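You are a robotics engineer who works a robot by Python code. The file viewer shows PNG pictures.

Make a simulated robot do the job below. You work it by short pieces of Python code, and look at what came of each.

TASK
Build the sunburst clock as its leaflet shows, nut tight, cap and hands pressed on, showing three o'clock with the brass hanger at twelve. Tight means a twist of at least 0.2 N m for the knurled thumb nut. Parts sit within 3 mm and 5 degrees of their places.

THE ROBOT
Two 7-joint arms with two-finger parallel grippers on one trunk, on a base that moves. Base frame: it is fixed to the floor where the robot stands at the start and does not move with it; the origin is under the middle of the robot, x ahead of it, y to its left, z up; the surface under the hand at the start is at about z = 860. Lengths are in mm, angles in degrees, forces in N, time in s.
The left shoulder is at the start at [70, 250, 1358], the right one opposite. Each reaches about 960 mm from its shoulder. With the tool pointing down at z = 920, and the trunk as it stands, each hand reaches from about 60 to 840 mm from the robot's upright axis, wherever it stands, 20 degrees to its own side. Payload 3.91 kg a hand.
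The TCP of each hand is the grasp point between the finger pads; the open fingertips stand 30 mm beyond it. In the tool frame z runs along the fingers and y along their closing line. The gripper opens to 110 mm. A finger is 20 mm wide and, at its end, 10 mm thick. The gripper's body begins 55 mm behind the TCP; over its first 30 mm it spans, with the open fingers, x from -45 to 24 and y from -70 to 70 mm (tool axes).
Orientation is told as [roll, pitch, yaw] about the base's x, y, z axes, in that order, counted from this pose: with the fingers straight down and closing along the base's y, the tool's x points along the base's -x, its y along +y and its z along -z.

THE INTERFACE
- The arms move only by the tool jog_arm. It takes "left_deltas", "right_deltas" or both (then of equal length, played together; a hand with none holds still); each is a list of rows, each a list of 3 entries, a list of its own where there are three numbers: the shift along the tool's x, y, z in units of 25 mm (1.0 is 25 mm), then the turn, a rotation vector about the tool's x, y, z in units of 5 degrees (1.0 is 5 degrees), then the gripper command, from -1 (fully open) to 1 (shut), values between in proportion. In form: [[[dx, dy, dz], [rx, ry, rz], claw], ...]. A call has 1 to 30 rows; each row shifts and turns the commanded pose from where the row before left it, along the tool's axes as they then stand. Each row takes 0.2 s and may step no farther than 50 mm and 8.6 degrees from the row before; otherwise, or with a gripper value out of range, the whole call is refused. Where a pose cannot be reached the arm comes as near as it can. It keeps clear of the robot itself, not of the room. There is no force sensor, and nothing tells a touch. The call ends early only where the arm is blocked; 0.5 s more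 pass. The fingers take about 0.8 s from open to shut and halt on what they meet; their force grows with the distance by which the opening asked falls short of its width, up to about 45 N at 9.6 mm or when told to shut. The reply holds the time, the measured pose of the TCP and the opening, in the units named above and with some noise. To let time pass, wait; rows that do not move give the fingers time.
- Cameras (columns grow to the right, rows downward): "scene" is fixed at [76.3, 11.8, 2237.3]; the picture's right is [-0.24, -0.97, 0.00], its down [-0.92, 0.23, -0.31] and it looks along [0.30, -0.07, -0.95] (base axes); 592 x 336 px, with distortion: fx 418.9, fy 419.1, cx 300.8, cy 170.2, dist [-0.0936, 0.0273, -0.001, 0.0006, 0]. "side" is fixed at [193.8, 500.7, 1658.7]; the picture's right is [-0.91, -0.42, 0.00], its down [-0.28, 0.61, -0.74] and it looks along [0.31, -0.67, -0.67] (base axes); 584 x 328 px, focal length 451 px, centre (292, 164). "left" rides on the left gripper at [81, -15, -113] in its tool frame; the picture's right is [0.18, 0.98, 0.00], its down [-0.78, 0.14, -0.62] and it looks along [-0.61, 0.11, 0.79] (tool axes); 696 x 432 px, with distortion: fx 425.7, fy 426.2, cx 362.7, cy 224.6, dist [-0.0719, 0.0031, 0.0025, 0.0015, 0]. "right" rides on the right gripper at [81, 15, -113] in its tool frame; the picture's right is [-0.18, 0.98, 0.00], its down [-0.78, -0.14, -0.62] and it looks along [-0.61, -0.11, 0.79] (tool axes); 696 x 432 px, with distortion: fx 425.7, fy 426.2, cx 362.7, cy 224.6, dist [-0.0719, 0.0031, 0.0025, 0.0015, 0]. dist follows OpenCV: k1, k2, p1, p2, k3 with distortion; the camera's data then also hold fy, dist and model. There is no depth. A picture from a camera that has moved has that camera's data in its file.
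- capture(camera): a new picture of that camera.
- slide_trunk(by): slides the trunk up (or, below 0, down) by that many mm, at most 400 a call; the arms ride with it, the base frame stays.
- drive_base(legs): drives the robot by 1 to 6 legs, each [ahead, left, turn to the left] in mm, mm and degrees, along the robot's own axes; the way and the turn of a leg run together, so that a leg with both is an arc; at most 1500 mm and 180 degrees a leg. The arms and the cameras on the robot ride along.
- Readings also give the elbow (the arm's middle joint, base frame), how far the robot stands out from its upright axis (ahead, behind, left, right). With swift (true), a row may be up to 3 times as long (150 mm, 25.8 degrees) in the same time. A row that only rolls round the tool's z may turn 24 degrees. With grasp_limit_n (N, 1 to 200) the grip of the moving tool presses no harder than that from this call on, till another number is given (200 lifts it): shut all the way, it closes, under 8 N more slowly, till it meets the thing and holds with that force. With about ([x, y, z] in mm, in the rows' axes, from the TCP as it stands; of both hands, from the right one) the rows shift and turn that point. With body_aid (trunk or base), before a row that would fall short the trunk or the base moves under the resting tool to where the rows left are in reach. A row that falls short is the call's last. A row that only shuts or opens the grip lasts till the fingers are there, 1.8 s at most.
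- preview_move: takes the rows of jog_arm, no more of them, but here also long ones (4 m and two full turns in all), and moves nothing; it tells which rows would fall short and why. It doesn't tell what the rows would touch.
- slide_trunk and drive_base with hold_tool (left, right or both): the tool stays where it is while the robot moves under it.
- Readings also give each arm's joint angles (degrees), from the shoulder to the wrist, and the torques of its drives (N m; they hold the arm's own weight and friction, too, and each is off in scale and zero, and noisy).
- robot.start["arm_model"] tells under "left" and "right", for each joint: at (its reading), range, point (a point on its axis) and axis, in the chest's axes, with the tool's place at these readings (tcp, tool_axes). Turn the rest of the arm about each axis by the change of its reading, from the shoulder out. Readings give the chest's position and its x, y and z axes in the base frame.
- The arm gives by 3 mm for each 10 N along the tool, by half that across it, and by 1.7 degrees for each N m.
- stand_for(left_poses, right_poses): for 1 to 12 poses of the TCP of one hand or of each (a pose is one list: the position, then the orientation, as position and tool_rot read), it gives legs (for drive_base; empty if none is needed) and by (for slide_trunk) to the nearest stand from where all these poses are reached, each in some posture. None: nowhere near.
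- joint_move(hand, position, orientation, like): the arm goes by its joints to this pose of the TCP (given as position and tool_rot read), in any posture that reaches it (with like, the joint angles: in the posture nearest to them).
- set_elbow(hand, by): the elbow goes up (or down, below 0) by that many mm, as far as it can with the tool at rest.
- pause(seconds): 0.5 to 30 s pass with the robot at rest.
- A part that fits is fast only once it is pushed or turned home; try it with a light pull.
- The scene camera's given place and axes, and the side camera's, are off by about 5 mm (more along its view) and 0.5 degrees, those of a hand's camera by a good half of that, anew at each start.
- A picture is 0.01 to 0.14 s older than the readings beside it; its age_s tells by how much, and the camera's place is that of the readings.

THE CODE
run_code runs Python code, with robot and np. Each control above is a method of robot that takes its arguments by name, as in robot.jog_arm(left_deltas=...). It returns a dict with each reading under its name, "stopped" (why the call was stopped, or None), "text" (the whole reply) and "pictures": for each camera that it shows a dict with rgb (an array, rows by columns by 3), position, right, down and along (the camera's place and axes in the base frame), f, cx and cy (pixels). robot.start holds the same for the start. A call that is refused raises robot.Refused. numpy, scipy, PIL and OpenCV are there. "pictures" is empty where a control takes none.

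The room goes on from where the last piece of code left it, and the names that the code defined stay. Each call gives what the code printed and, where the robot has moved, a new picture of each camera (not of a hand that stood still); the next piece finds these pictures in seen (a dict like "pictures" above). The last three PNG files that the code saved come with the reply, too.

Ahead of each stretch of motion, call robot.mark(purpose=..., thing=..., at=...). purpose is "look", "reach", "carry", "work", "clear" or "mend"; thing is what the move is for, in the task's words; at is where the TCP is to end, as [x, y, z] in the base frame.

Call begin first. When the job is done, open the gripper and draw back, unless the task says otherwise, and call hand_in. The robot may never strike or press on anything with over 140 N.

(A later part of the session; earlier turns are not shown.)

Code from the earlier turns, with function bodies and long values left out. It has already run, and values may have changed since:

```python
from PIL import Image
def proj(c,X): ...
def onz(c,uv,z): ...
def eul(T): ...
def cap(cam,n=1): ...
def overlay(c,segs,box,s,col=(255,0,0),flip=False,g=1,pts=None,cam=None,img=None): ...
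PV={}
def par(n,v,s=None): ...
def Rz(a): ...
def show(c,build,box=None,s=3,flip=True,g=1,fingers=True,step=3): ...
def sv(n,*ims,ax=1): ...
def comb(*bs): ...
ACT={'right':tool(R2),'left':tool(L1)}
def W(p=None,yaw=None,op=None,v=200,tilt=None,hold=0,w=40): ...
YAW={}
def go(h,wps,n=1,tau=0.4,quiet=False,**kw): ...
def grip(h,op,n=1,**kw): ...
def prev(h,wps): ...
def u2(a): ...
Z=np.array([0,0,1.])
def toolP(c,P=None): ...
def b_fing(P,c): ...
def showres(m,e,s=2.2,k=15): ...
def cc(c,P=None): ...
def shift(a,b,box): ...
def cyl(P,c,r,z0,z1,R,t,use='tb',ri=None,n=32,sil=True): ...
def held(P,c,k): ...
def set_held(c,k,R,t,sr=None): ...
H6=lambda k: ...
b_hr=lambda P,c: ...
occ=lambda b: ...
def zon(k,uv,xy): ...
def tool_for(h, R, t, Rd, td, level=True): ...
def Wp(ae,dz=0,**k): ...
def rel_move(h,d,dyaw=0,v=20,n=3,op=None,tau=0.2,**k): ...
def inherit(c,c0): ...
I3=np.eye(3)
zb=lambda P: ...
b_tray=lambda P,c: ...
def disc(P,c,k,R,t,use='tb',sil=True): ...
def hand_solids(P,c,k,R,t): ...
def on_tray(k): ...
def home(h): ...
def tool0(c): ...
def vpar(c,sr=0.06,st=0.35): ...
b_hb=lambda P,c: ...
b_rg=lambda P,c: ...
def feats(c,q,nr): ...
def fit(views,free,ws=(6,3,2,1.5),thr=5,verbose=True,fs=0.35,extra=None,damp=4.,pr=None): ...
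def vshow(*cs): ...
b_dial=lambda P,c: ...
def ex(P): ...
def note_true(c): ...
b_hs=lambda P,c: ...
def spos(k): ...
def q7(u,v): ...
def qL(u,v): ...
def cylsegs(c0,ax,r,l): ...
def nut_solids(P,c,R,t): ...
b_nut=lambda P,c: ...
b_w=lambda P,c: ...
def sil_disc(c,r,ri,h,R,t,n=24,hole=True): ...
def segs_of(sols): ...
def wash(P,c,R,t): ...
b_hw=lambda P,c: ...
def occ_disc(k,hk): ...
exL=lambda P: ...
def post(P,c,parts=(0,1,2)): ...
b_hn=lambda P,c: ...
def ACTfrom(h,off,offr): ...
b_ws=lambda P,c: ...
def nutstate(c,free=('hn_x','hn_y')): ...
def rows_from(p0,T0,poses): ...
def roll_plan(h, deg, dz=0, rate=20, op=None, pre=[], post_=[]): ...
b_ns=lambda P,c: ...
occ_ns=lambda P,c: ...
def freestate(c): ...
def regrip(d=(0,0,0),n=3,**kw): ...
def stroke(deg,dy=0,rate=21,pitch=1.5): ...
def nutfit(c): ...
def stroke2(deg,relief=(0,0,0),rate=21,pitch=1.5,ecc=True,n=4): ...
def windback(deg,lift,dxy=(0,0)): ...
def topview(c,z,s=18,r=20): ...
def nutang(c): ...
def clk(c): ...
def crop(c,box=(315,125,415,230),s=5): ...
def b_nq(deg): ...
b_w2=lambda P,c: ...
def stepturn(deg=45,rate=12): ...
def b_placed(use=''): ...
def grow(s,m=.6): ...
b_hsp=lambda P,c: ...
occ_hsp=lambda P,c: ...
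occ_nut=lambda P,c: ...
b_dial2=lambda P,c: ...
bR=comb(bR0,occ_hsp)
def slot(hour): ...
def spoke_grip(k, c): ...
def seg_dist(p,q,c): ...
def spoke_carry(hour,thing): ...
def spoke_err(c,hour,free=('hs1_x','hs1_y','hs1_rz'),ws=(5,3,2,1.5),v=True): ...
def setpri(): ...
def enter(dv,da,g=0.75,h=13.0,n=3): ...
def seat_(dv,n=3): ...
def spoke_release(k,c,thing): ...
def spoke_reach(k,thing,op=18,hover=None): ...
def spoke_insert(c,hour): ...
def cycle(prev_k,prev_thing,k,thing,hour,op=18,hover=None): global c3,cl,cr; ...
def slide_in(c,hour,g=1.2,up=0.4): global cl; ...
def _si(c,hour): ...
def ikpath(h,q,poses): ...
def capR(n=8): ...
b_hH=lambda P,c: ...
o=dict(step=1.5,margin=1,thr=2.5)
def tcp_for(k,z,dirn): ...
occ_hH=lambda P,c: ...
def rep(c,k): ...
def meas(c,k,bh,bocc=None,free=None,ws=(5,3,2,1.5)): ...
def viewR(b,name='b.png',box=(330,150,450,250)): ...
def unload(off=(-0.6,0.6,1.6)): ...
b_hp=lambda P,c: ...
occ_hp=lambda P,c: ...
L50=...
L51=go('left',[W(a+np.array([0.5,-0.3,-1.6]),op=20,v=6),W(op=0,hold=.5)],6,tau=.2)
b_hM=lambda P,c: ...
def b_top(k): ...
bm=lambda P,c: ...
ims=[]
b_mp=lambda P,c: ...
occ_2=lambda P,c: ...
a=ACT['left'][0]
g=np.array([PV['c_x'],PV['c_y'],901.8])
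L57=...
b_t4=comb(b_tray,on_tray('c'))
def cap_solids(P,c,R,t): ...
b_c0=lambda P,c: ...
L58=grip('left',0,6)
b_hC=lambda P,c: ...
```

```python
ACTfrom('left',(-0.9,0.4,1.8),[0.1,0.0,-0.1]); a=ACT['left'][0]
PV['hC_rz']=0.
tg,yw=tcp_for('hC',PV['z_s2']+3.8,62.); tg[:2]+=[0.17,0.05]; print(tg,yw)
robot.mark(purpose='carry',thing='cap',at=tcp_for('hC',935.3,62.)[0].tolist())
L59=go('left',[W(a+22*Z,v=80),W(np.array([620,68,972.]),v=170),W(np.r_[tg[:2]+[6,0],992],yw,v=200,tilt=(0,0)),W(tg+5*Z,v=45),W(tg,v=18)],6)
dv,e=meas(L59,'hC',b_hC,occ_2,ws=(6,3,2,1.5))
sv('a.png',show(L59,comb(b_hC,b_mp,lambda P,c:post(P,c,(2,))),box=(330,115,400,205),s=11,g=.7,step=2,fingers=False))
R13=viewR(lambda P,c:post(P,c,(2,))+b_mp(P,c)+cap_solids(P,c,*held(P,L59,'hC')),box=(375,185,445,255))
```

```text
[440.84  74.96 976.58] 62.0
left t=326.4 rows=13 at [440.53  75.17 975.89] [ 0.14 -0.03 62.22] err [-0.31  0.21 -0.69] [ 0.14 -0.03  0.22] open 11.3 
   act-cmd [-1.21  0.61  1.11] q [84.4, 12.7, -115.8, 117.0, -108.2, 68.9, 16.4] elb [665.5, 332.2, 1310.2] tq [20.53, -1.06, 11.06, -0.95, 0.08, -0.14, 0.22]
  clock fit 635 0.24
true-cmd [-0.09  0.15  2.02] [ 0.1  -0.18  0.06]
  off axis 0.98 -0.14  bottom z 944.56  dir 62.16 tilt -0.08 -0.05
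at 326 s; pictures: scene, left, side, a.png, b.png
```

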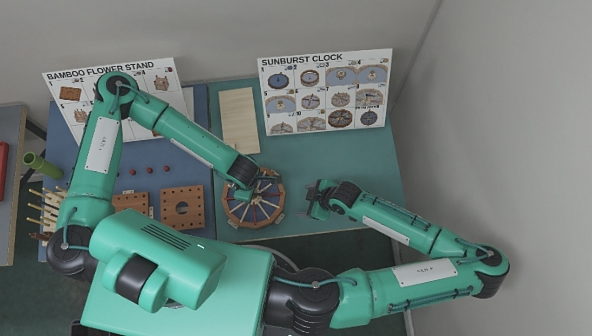

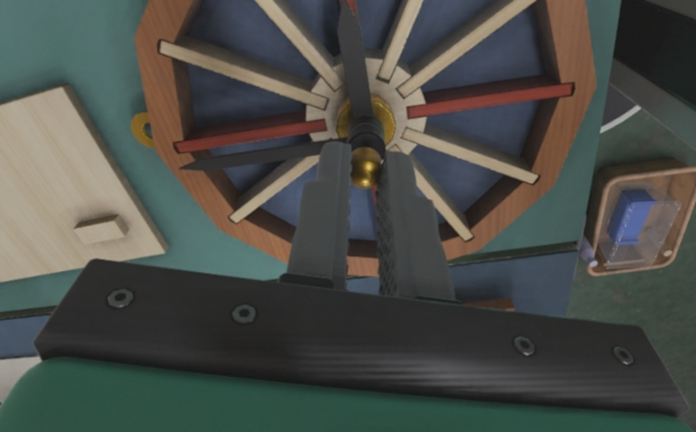

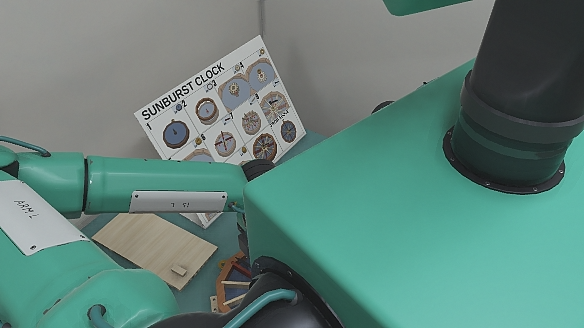

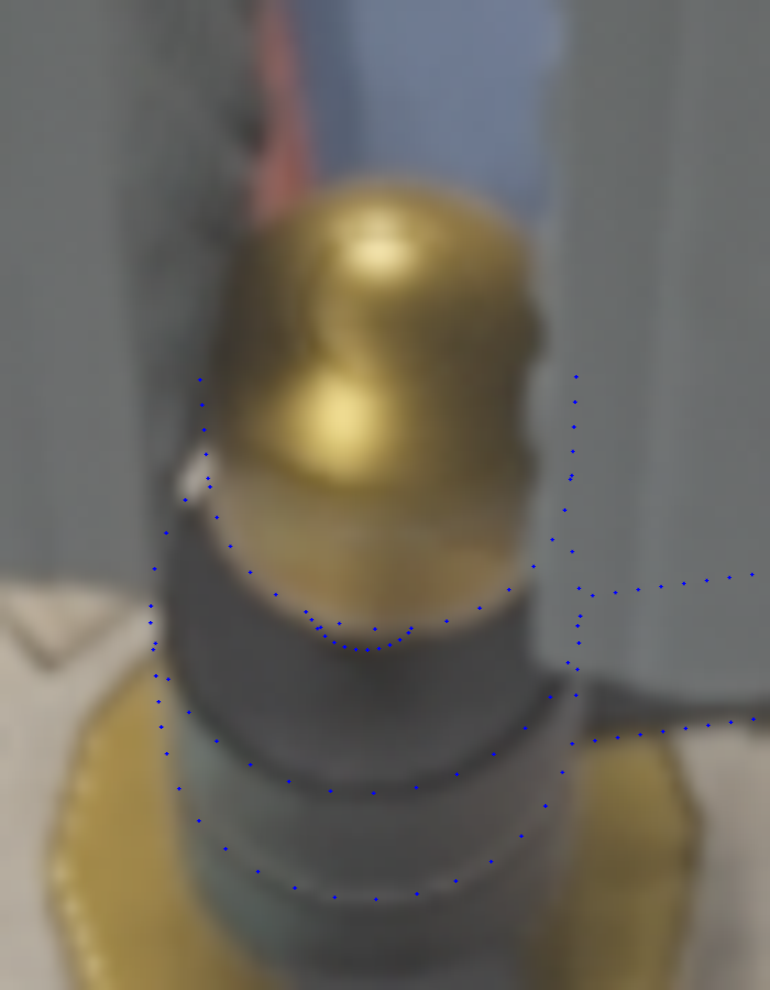

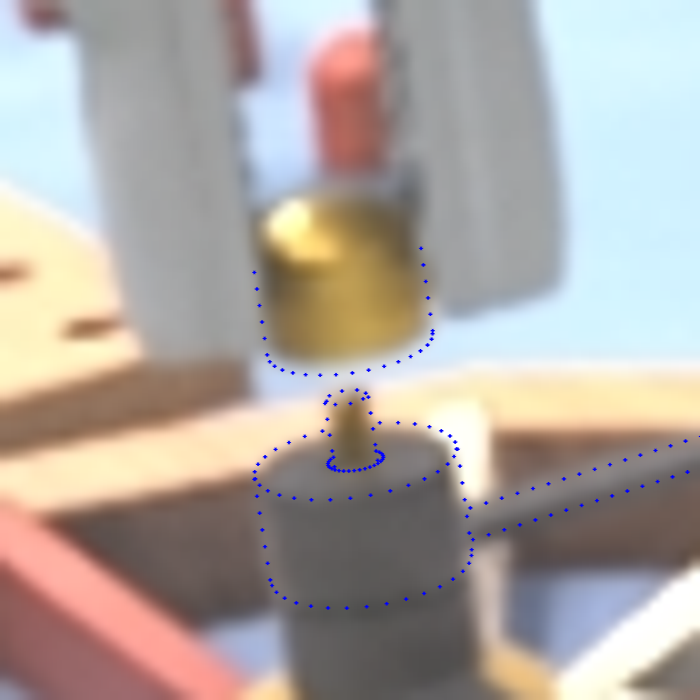

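```python
a=ACT['left'][0]; d=np.array([-0.55,0.05])
L60=go('left',[W(a+np.r_[d,942.6-dv[2]],v=5),W(a+np.r_[d,938.2-dv[2]],v=8)],6,tau=.3)
dv,e=meas(L60,'hC',b_hC,occ_2)
sv('a.png',show(L60,comb(b_hC,b_mp,lambda P,c:post(P,c,(2,))),box=(330,115,400,205),s=11,g=.7,step=2,fingers=False))
R14=viewR(lambda P,c:post(P,c,(2,))+b_mp(P,c)+cap_solids(P,c,*held(P,L60,'hC')),box=(375,185,445,255))
```

```text
left t=328.0 rows=7 at [439.7   75.69 969.97] [ 0.09 -0.18 62.25] err [-1.4   0.92 -0.47] [ 0.04 -0.08  0.09] open 11.3 
   act-cmd [-1.5   1.08  1.55] q [83.7, 12.4, -116.2, 116.4, -108.8, 68.8, 16.5] elb [662.6, 335.3, 1301.8] tq [19.15, -3.01, 11.75, -1.41, -0.1, -0.75, 0.28]
  clock fit 635 0.23
true-cmd [-0.45  0.28  1.49] [ 0.06 -0.3   0.08]
  off axis 0.13 0.08  bottom z 937.67  dir 62.18 tilt -0.12 -0.17
at 328 s; pictures: scene, left, side, a.png, b.png
```

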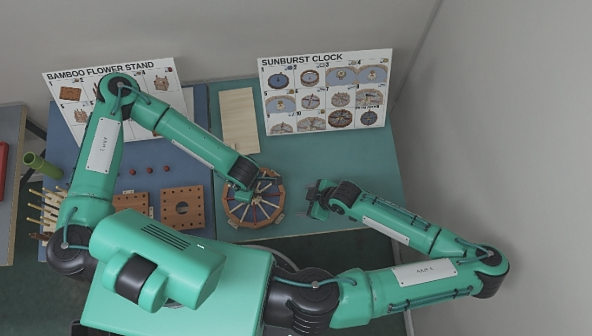

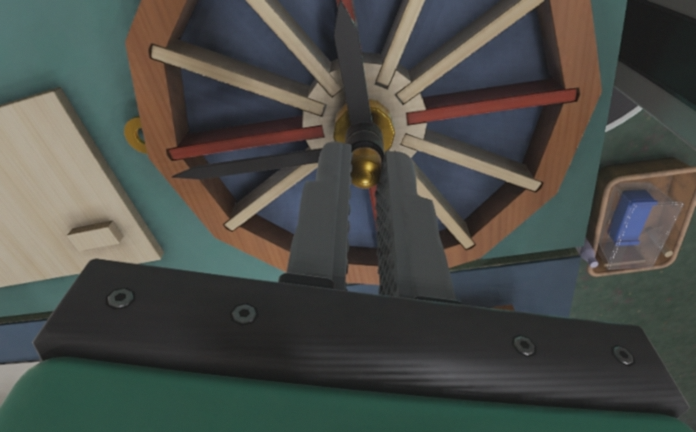

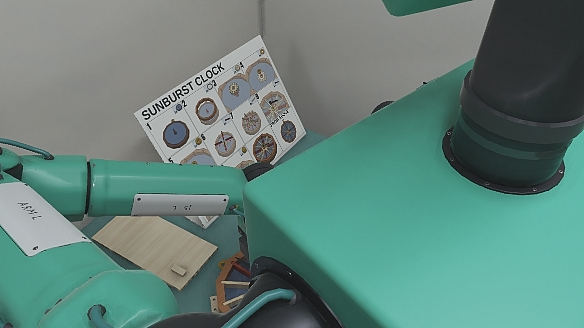

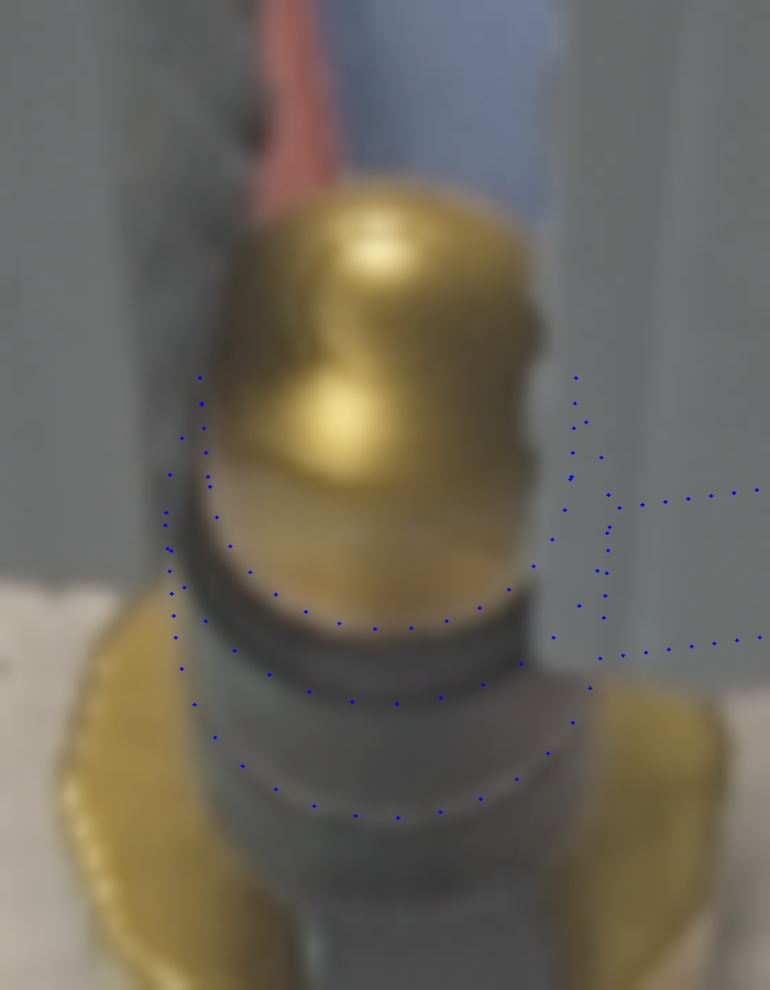

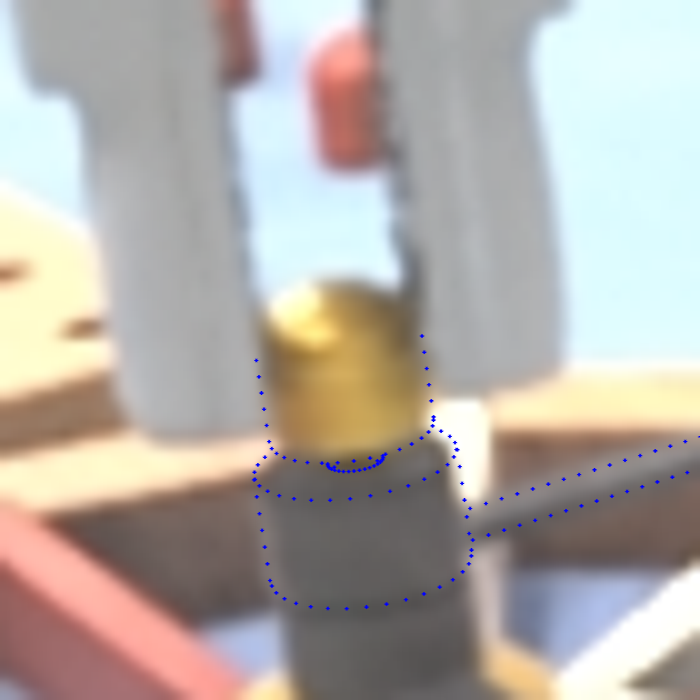

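```python
a=ACT['left'][0]; dz=935.4-dv[2]
robot.mark(purpose='work',thing='cap',at=(a+dz*Z).tolist())
L61=go('left',[W(a+np.r_[0,0,dz],v=10),W(a+np.r_[-1.0,-1.3,dz-9],v=14,hold=.3)],6,tau=.3)
dv,e=meas(L61,'hC',b_hC,occ_2)
sv('a.png',show(L61,comb(b_hC,b_mp,lambda P,c:post(P,c,(2,))),box=(330,115,400,205),s=11,g=.7,step=2,fingers=False))
R15=viewR(lambda P,c:post(P,c,(2,))+b_mp(P,c)+cap_solids(P,c,*held(P,L61,'hC')),box=(375,185,445,255))
```

```text
left t=329.7 rows=8 at [440.2   75.52 966.39] [-0.16 -0.38 62.21] err [0.45 1.94 7.74] [-0.17 -0.17  0.03] open 11.3 
   act-cmd [0.01 2.21 9.24] q [83.3, 12.1, -116.4, 115.9, -109.3, 68.9, 16.5] elb [661.5, 330.5, 1302.3] tq [13.03, -4.32, 7.15, -3.53, -0.46, -2.15, 0.24]
  clock fit 646 0.24
true-cmd [0.6  1.83 9.53] [-0.17 -0.52  0.03]
  off axis 0.34 0.38  bottom z 934.44  dir 62.13 tilt -0.35 -0.38
at 330 s; pictures: scene, left, side, a.png, b.png
```

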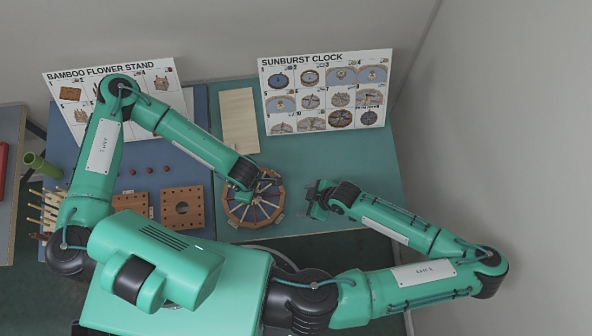

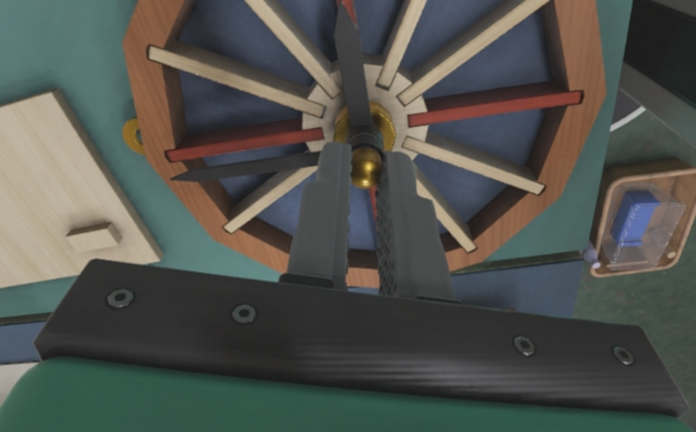

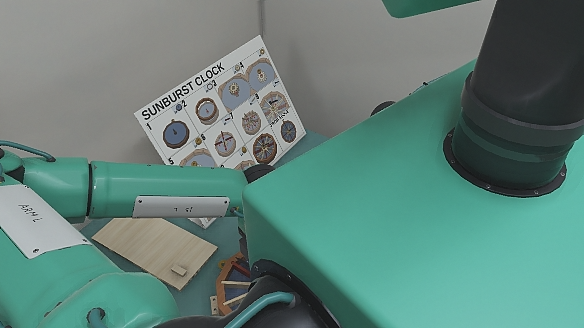

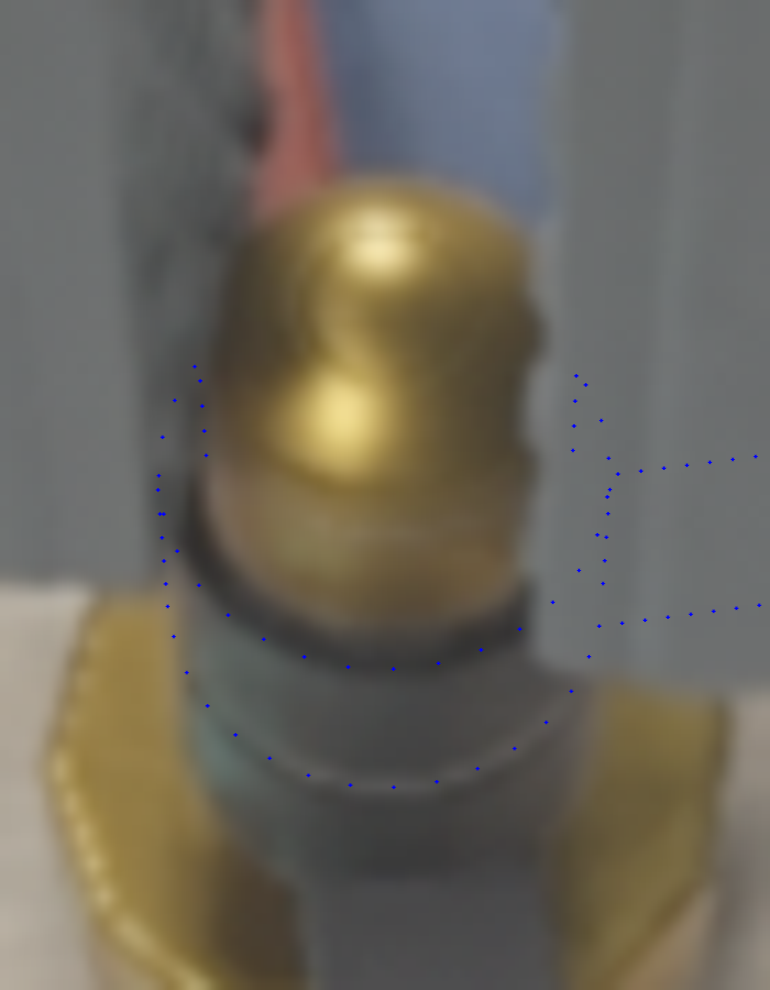

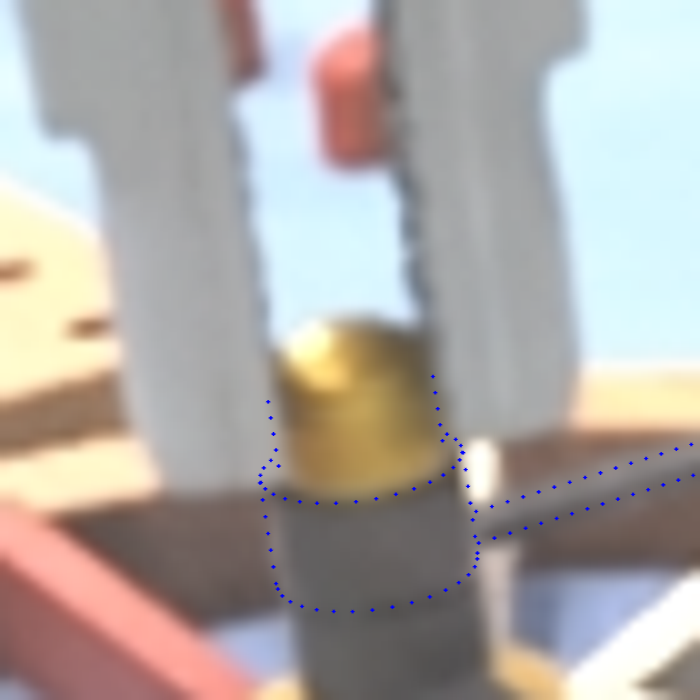

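```python
L62=unload((-0.4,0.5,1.5)); dv,e=meas(L62,'hC',b_hC,occ_2)
bm=lambda P,c:b_mp(P,c)+cap_solids(P,c,I3,[P['bx'],P['by'],935.35])
R16=viewR(bm,'a.png',box=(375,185,445,255))
a=ACT['left'][0]
L63=go('left',[W(a,hold=.4),W(a+3.4*Z,v=10)],4,tau=.2,grasp_limit_n=2); dv2,e2=meas(L63,'hC',b_hC,occ_2)
R17=viewR(bm,'b.png',box=(375,185,445,255))
sv('c.png',show(L63,bm,box=(330,115,400,205),s=11,g=.7,step=2,fingers=False))
```

```text
left t=330.5 rows=3 at [439.65  75.23 966.72] [ 0.03 -0.22 62.25] err [-1.83 -0.83 -8.  ] [0.25 0.21 0.12] open 11.3 
   act-cmd [-1.24  1.    1.53] q [83.3, 12.4, -116.3, 116.2, -109.3, 68.7, 16.6] elb [657.5, 335.4, 1299.2] tq [18.91, -3.87, 11.9, -0.64, -0.07, -0.89, 0.24]
  clock fit 638 0.22
true-cmd [-0.08  0.9   1.47] [ 0.01 -0.37  0.07]
  off axis 0.23 0.35  bottom z 934.41  dir 62.17 tilt -0.17 -0.23
left t=332.1 rows=5 at [439.76  74.74 970.14] [ 0.16 -0.13 62.22] err [-1.05 -0.39  0.08] [0.2  0.14 0.06] open 12.1 
   act-cmd [-1.13  0.5   1.56] q [83.5, 12.4, -116.1, 116.4, -109.0, 68.9, 16.6] elb [665.6, 336.1, 1299.5] tq [21.04, -1.59, 12.25, -0.19, 0.25, -0.18, 0.19]
  clock fit 627 0.22
true-cmd [-0.46 -0.04  0.86] [ 0.13 -0.26  0.06]
  off axis -0.24 -0.60  bottom z 937.20  dir 62.16 tilt -0.05 -0.12
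at 332 s; pictures: scene, side, a.png, b.png, c.png
```

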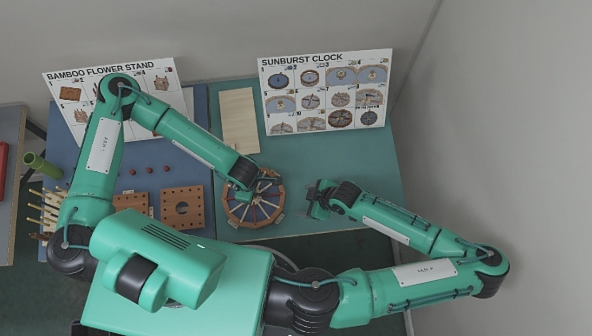

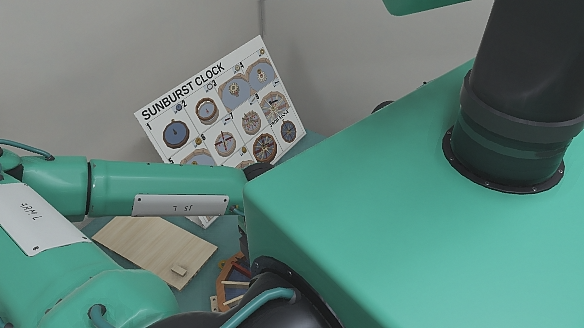

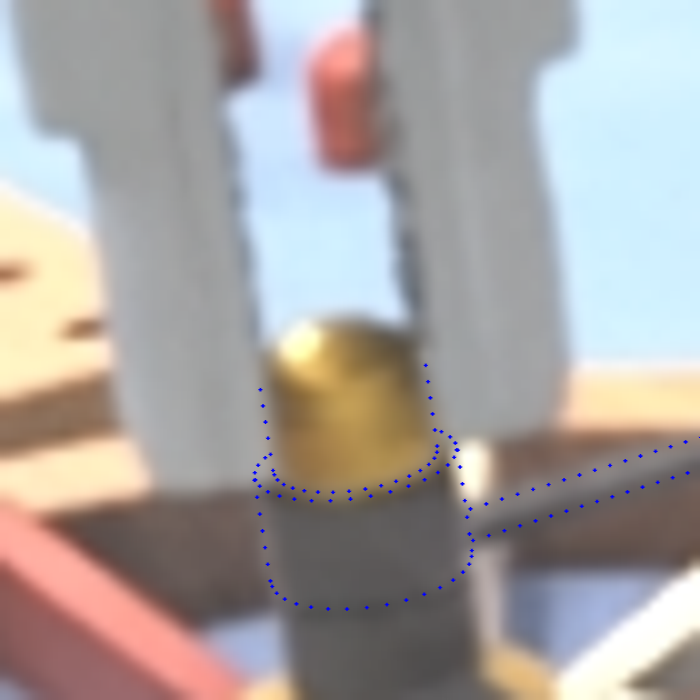

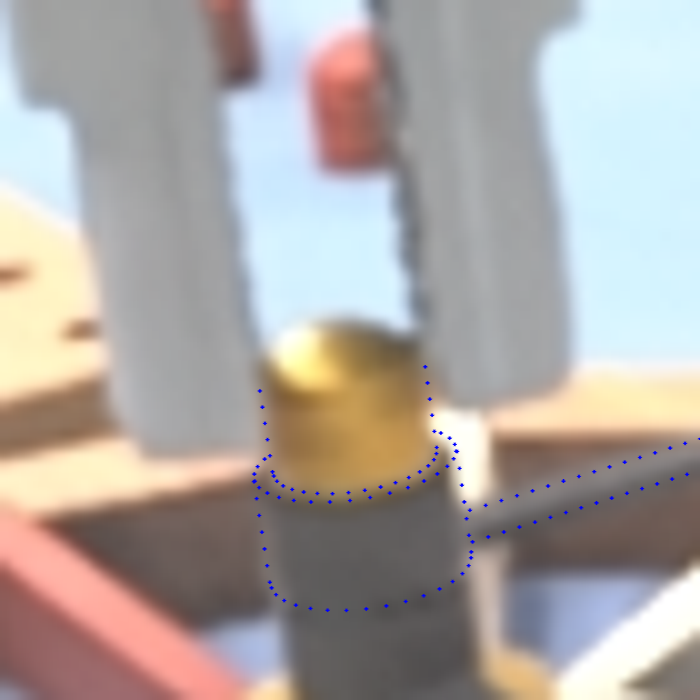

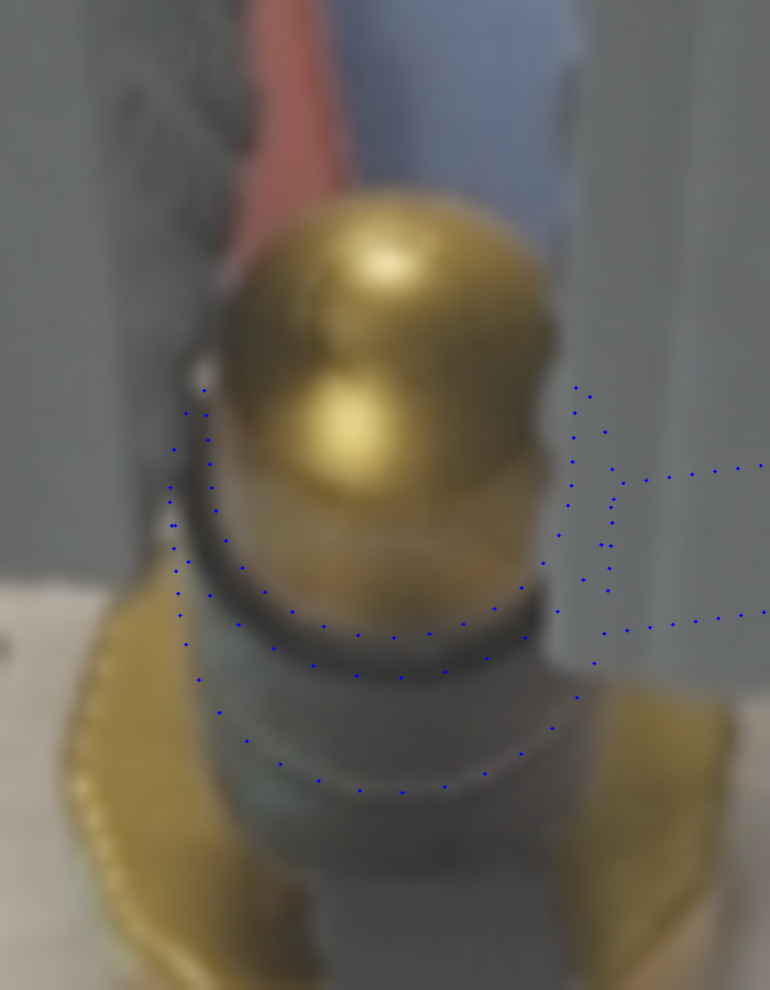

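```python
ACTfrom('left',(-0.5,0.3,1.2),[0.1,-0.1,0]); a=ACT['left'][0]
end=np.array([470,215,1060.])
robot.mark(purpose='clear',thing='cap',at=end.tolist())
L64=go('left',[W(a+0.5*Z,op=26,hold=.25),W(a+30*Z,op=40,v=80),W(end,op=80,v=170)],4,tau=.3,grasp_limit_n=200)
cs=cap('scene',12); R18=capR(12)
M,es=fit([(R18,bR,dict(step=3))],vpar(R18)[:3],ws=(2,1.5),verbose=False,damp=1.)
sv('a.png',overlay(R18,[],(245,10,555,245),4.5,flip=True))
sv('b.png',overlay(cs,[],(205,145,305,245),10,flip=False,g=.75))
```

```text
left t=335.2 rows=11 at [ 466.67  217.27 1062.27] [ 0.11  0.24 62.25] err [-3.33  2.27  2.27] [0.2  0.29 0.15] open 80.4 
   act-cmd [-3.83  2.57  3.47] q [94.8, 36.0, -117.3, 139.3, -106.7, 71.0, 12.7] elb [676.4, 497.8, 1380.5] tq [17.48, -1.32, 9.84, -1.12, 0.12, 0.03, 0.28]
at 335 s; pictures: scene, left, side, a.png, b.png
```

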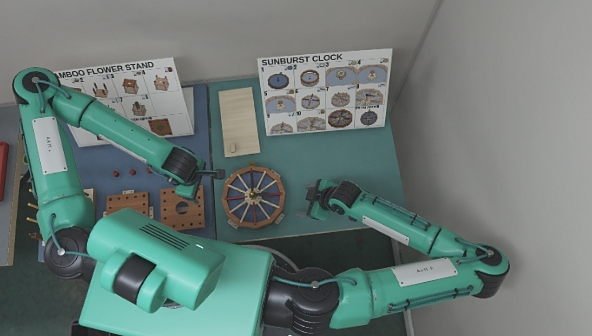

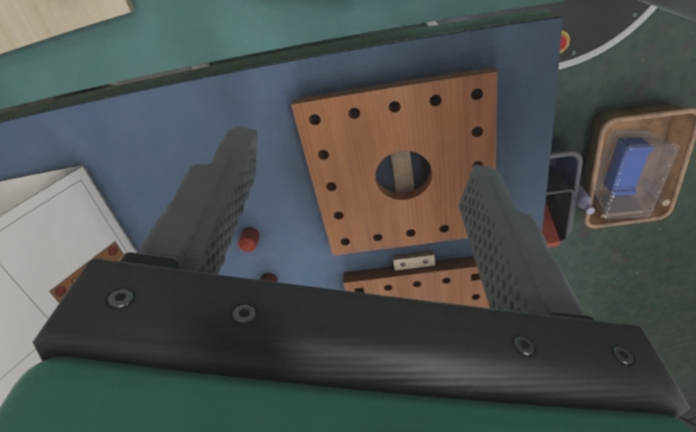

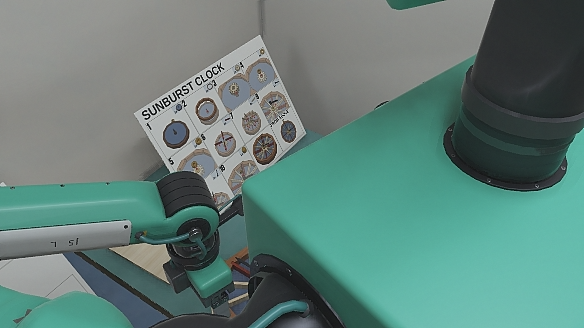

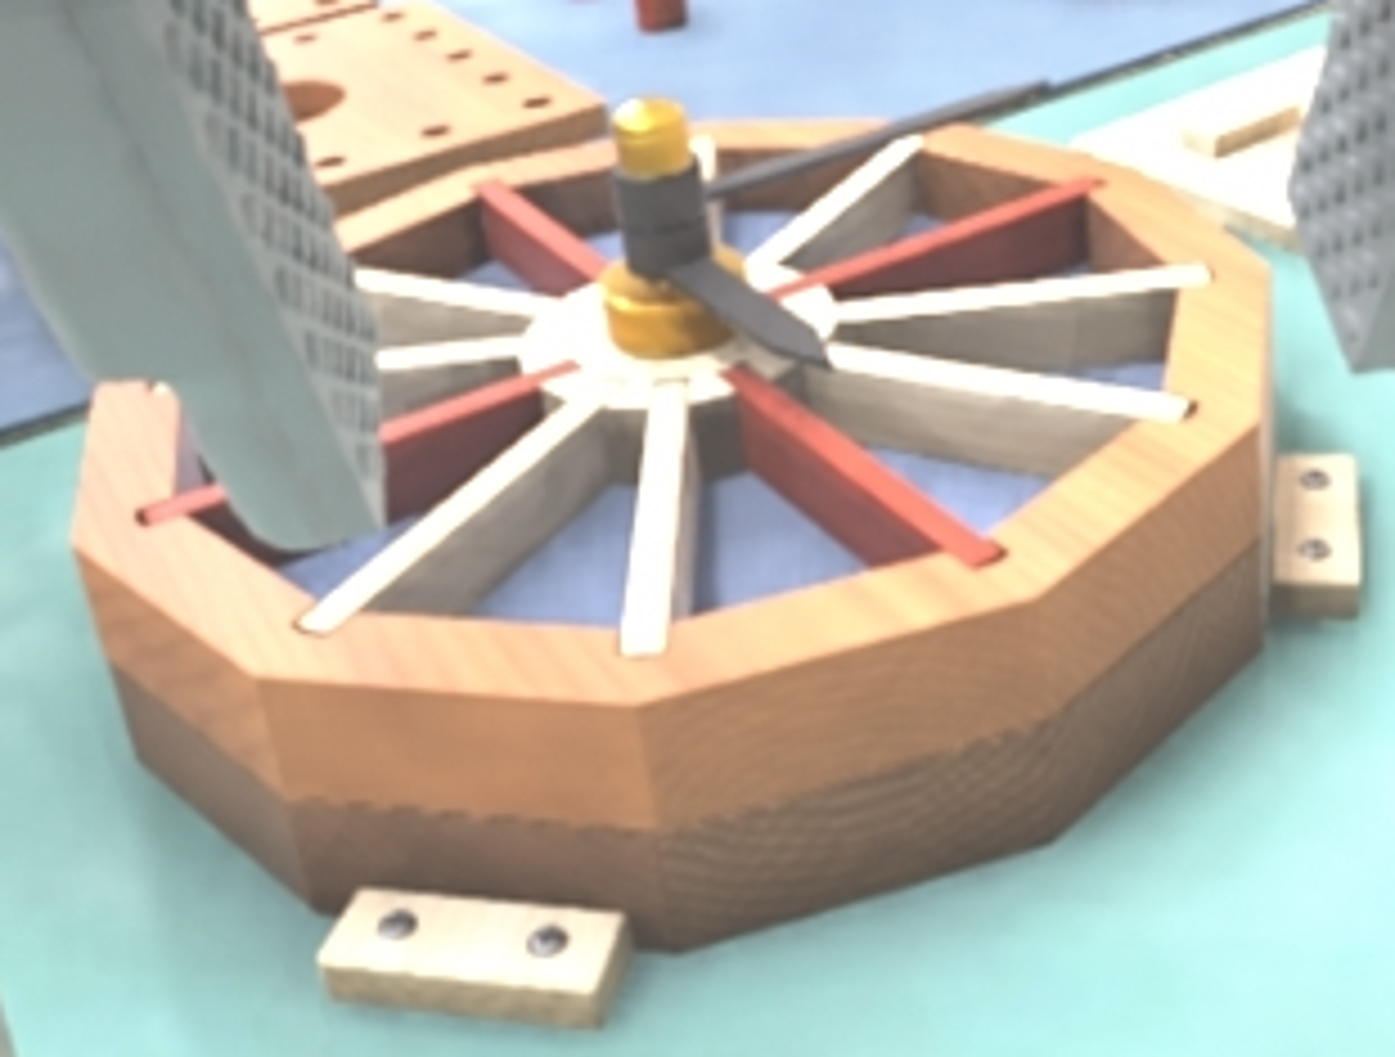

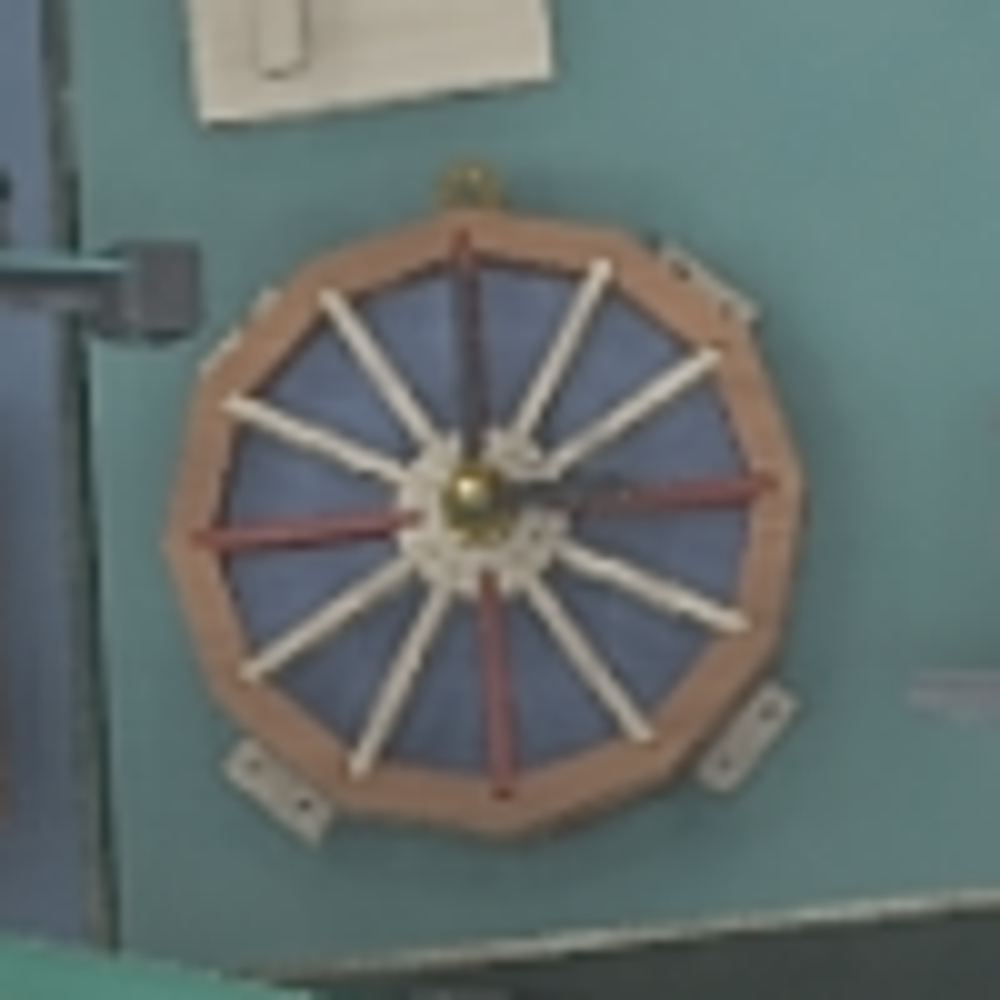

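```python
b2=lambda P,c:b_hp(P,c)+b_mp(P,c)+[dict(s,use='') for s in cyl(P,c,6.6,0,10,I3,[P['bx'],P['by'],935.3],'',sil=False)]
fit([(L63,b2,dict(step=2,margin=1))],['hp_a','mp_a'],ws=(3,2,1.5)); print('base',PV['ba'],'ring',PV['rg_a'])
fit([(R18,b2,dict(step=2,margin=1))],['hp_a','mp_a'],ws=(2,1.5))
s0=robot.start['pictures']['scene']['rgb']; s1=cs['rgb']
big=lambda im:np.array(Image.fromarray(im[30:270,0:430]).resize((1290,720),Image.BICUBIC))
sv('a.png',big(s0)); sv('b.png',big(s1))
```

```text
views n/mad: [(289, 0.53)]
hp_a=-98.24(0.12)  mp_a=-9.37(0.07)
base -9.5 ring -9.128394662103831
views n/mad: [(198, 0.37)]
hp_a=-98.67(0.36)  mp_a=-7.32(0.32)
at 335 s; pictures: a.png, b.png
```

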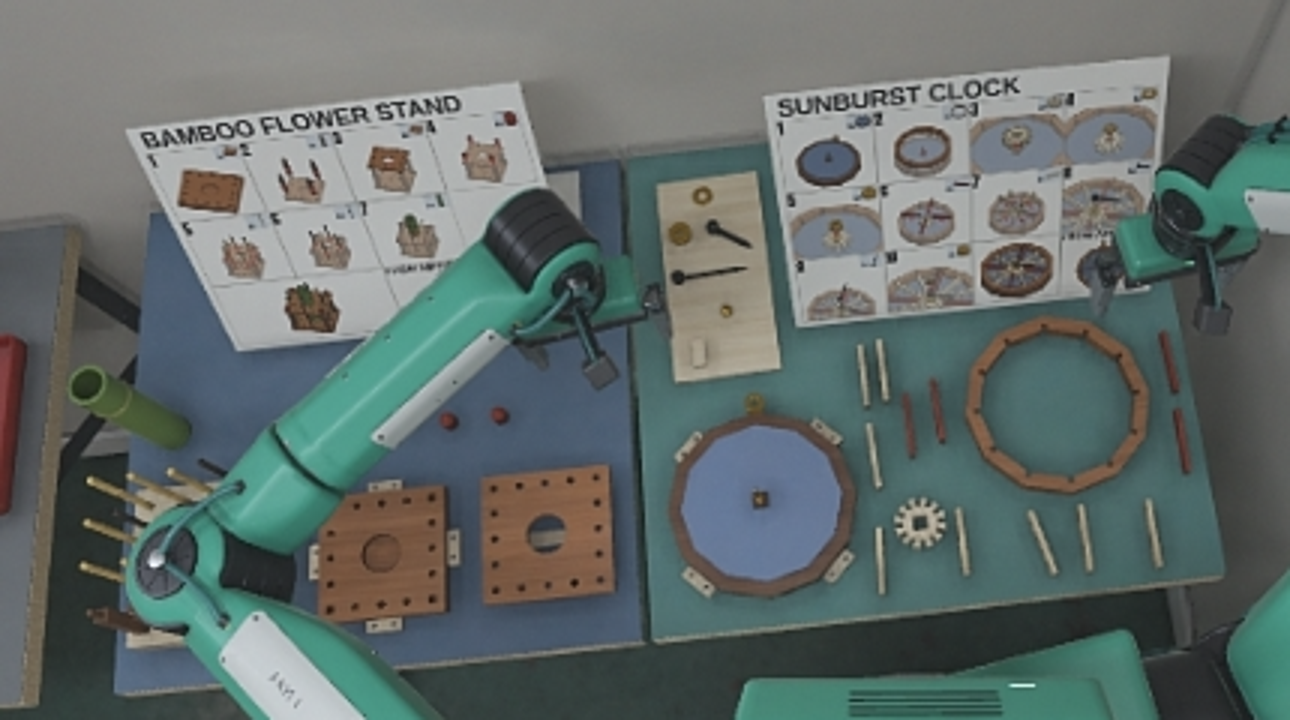

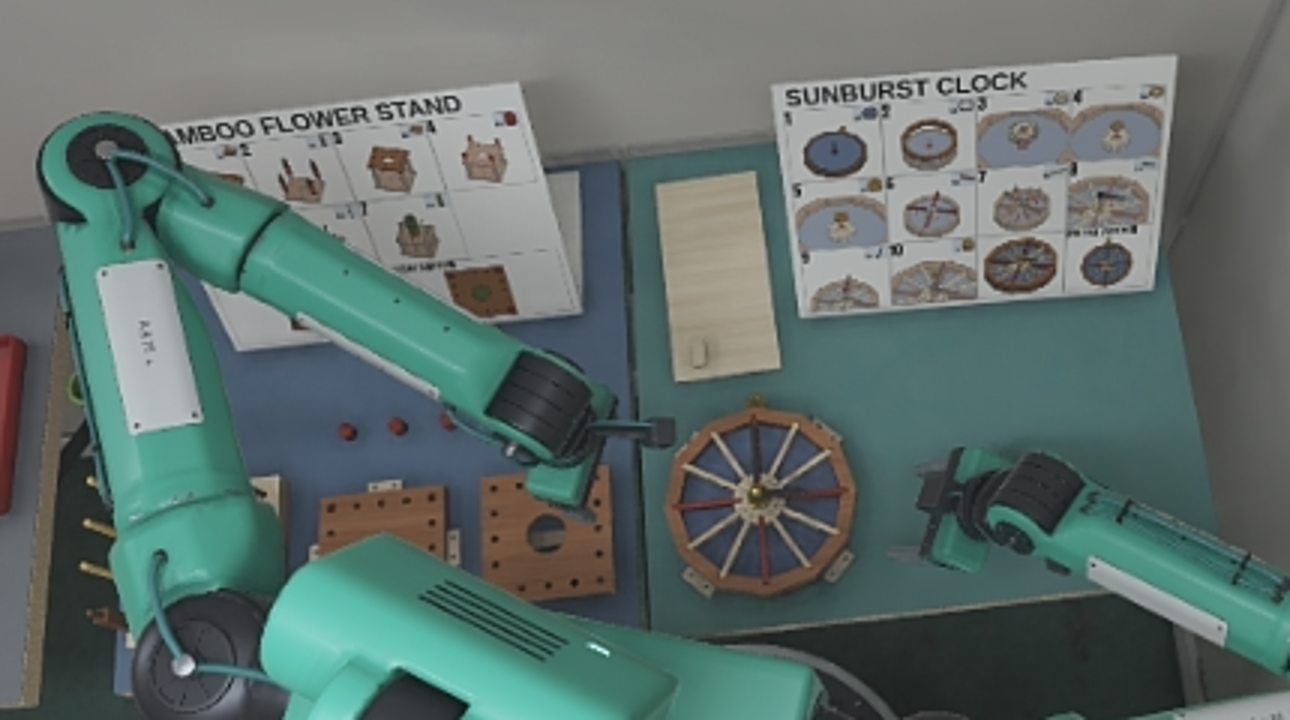

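Request:
hand_in()

```text
Handed in.
```

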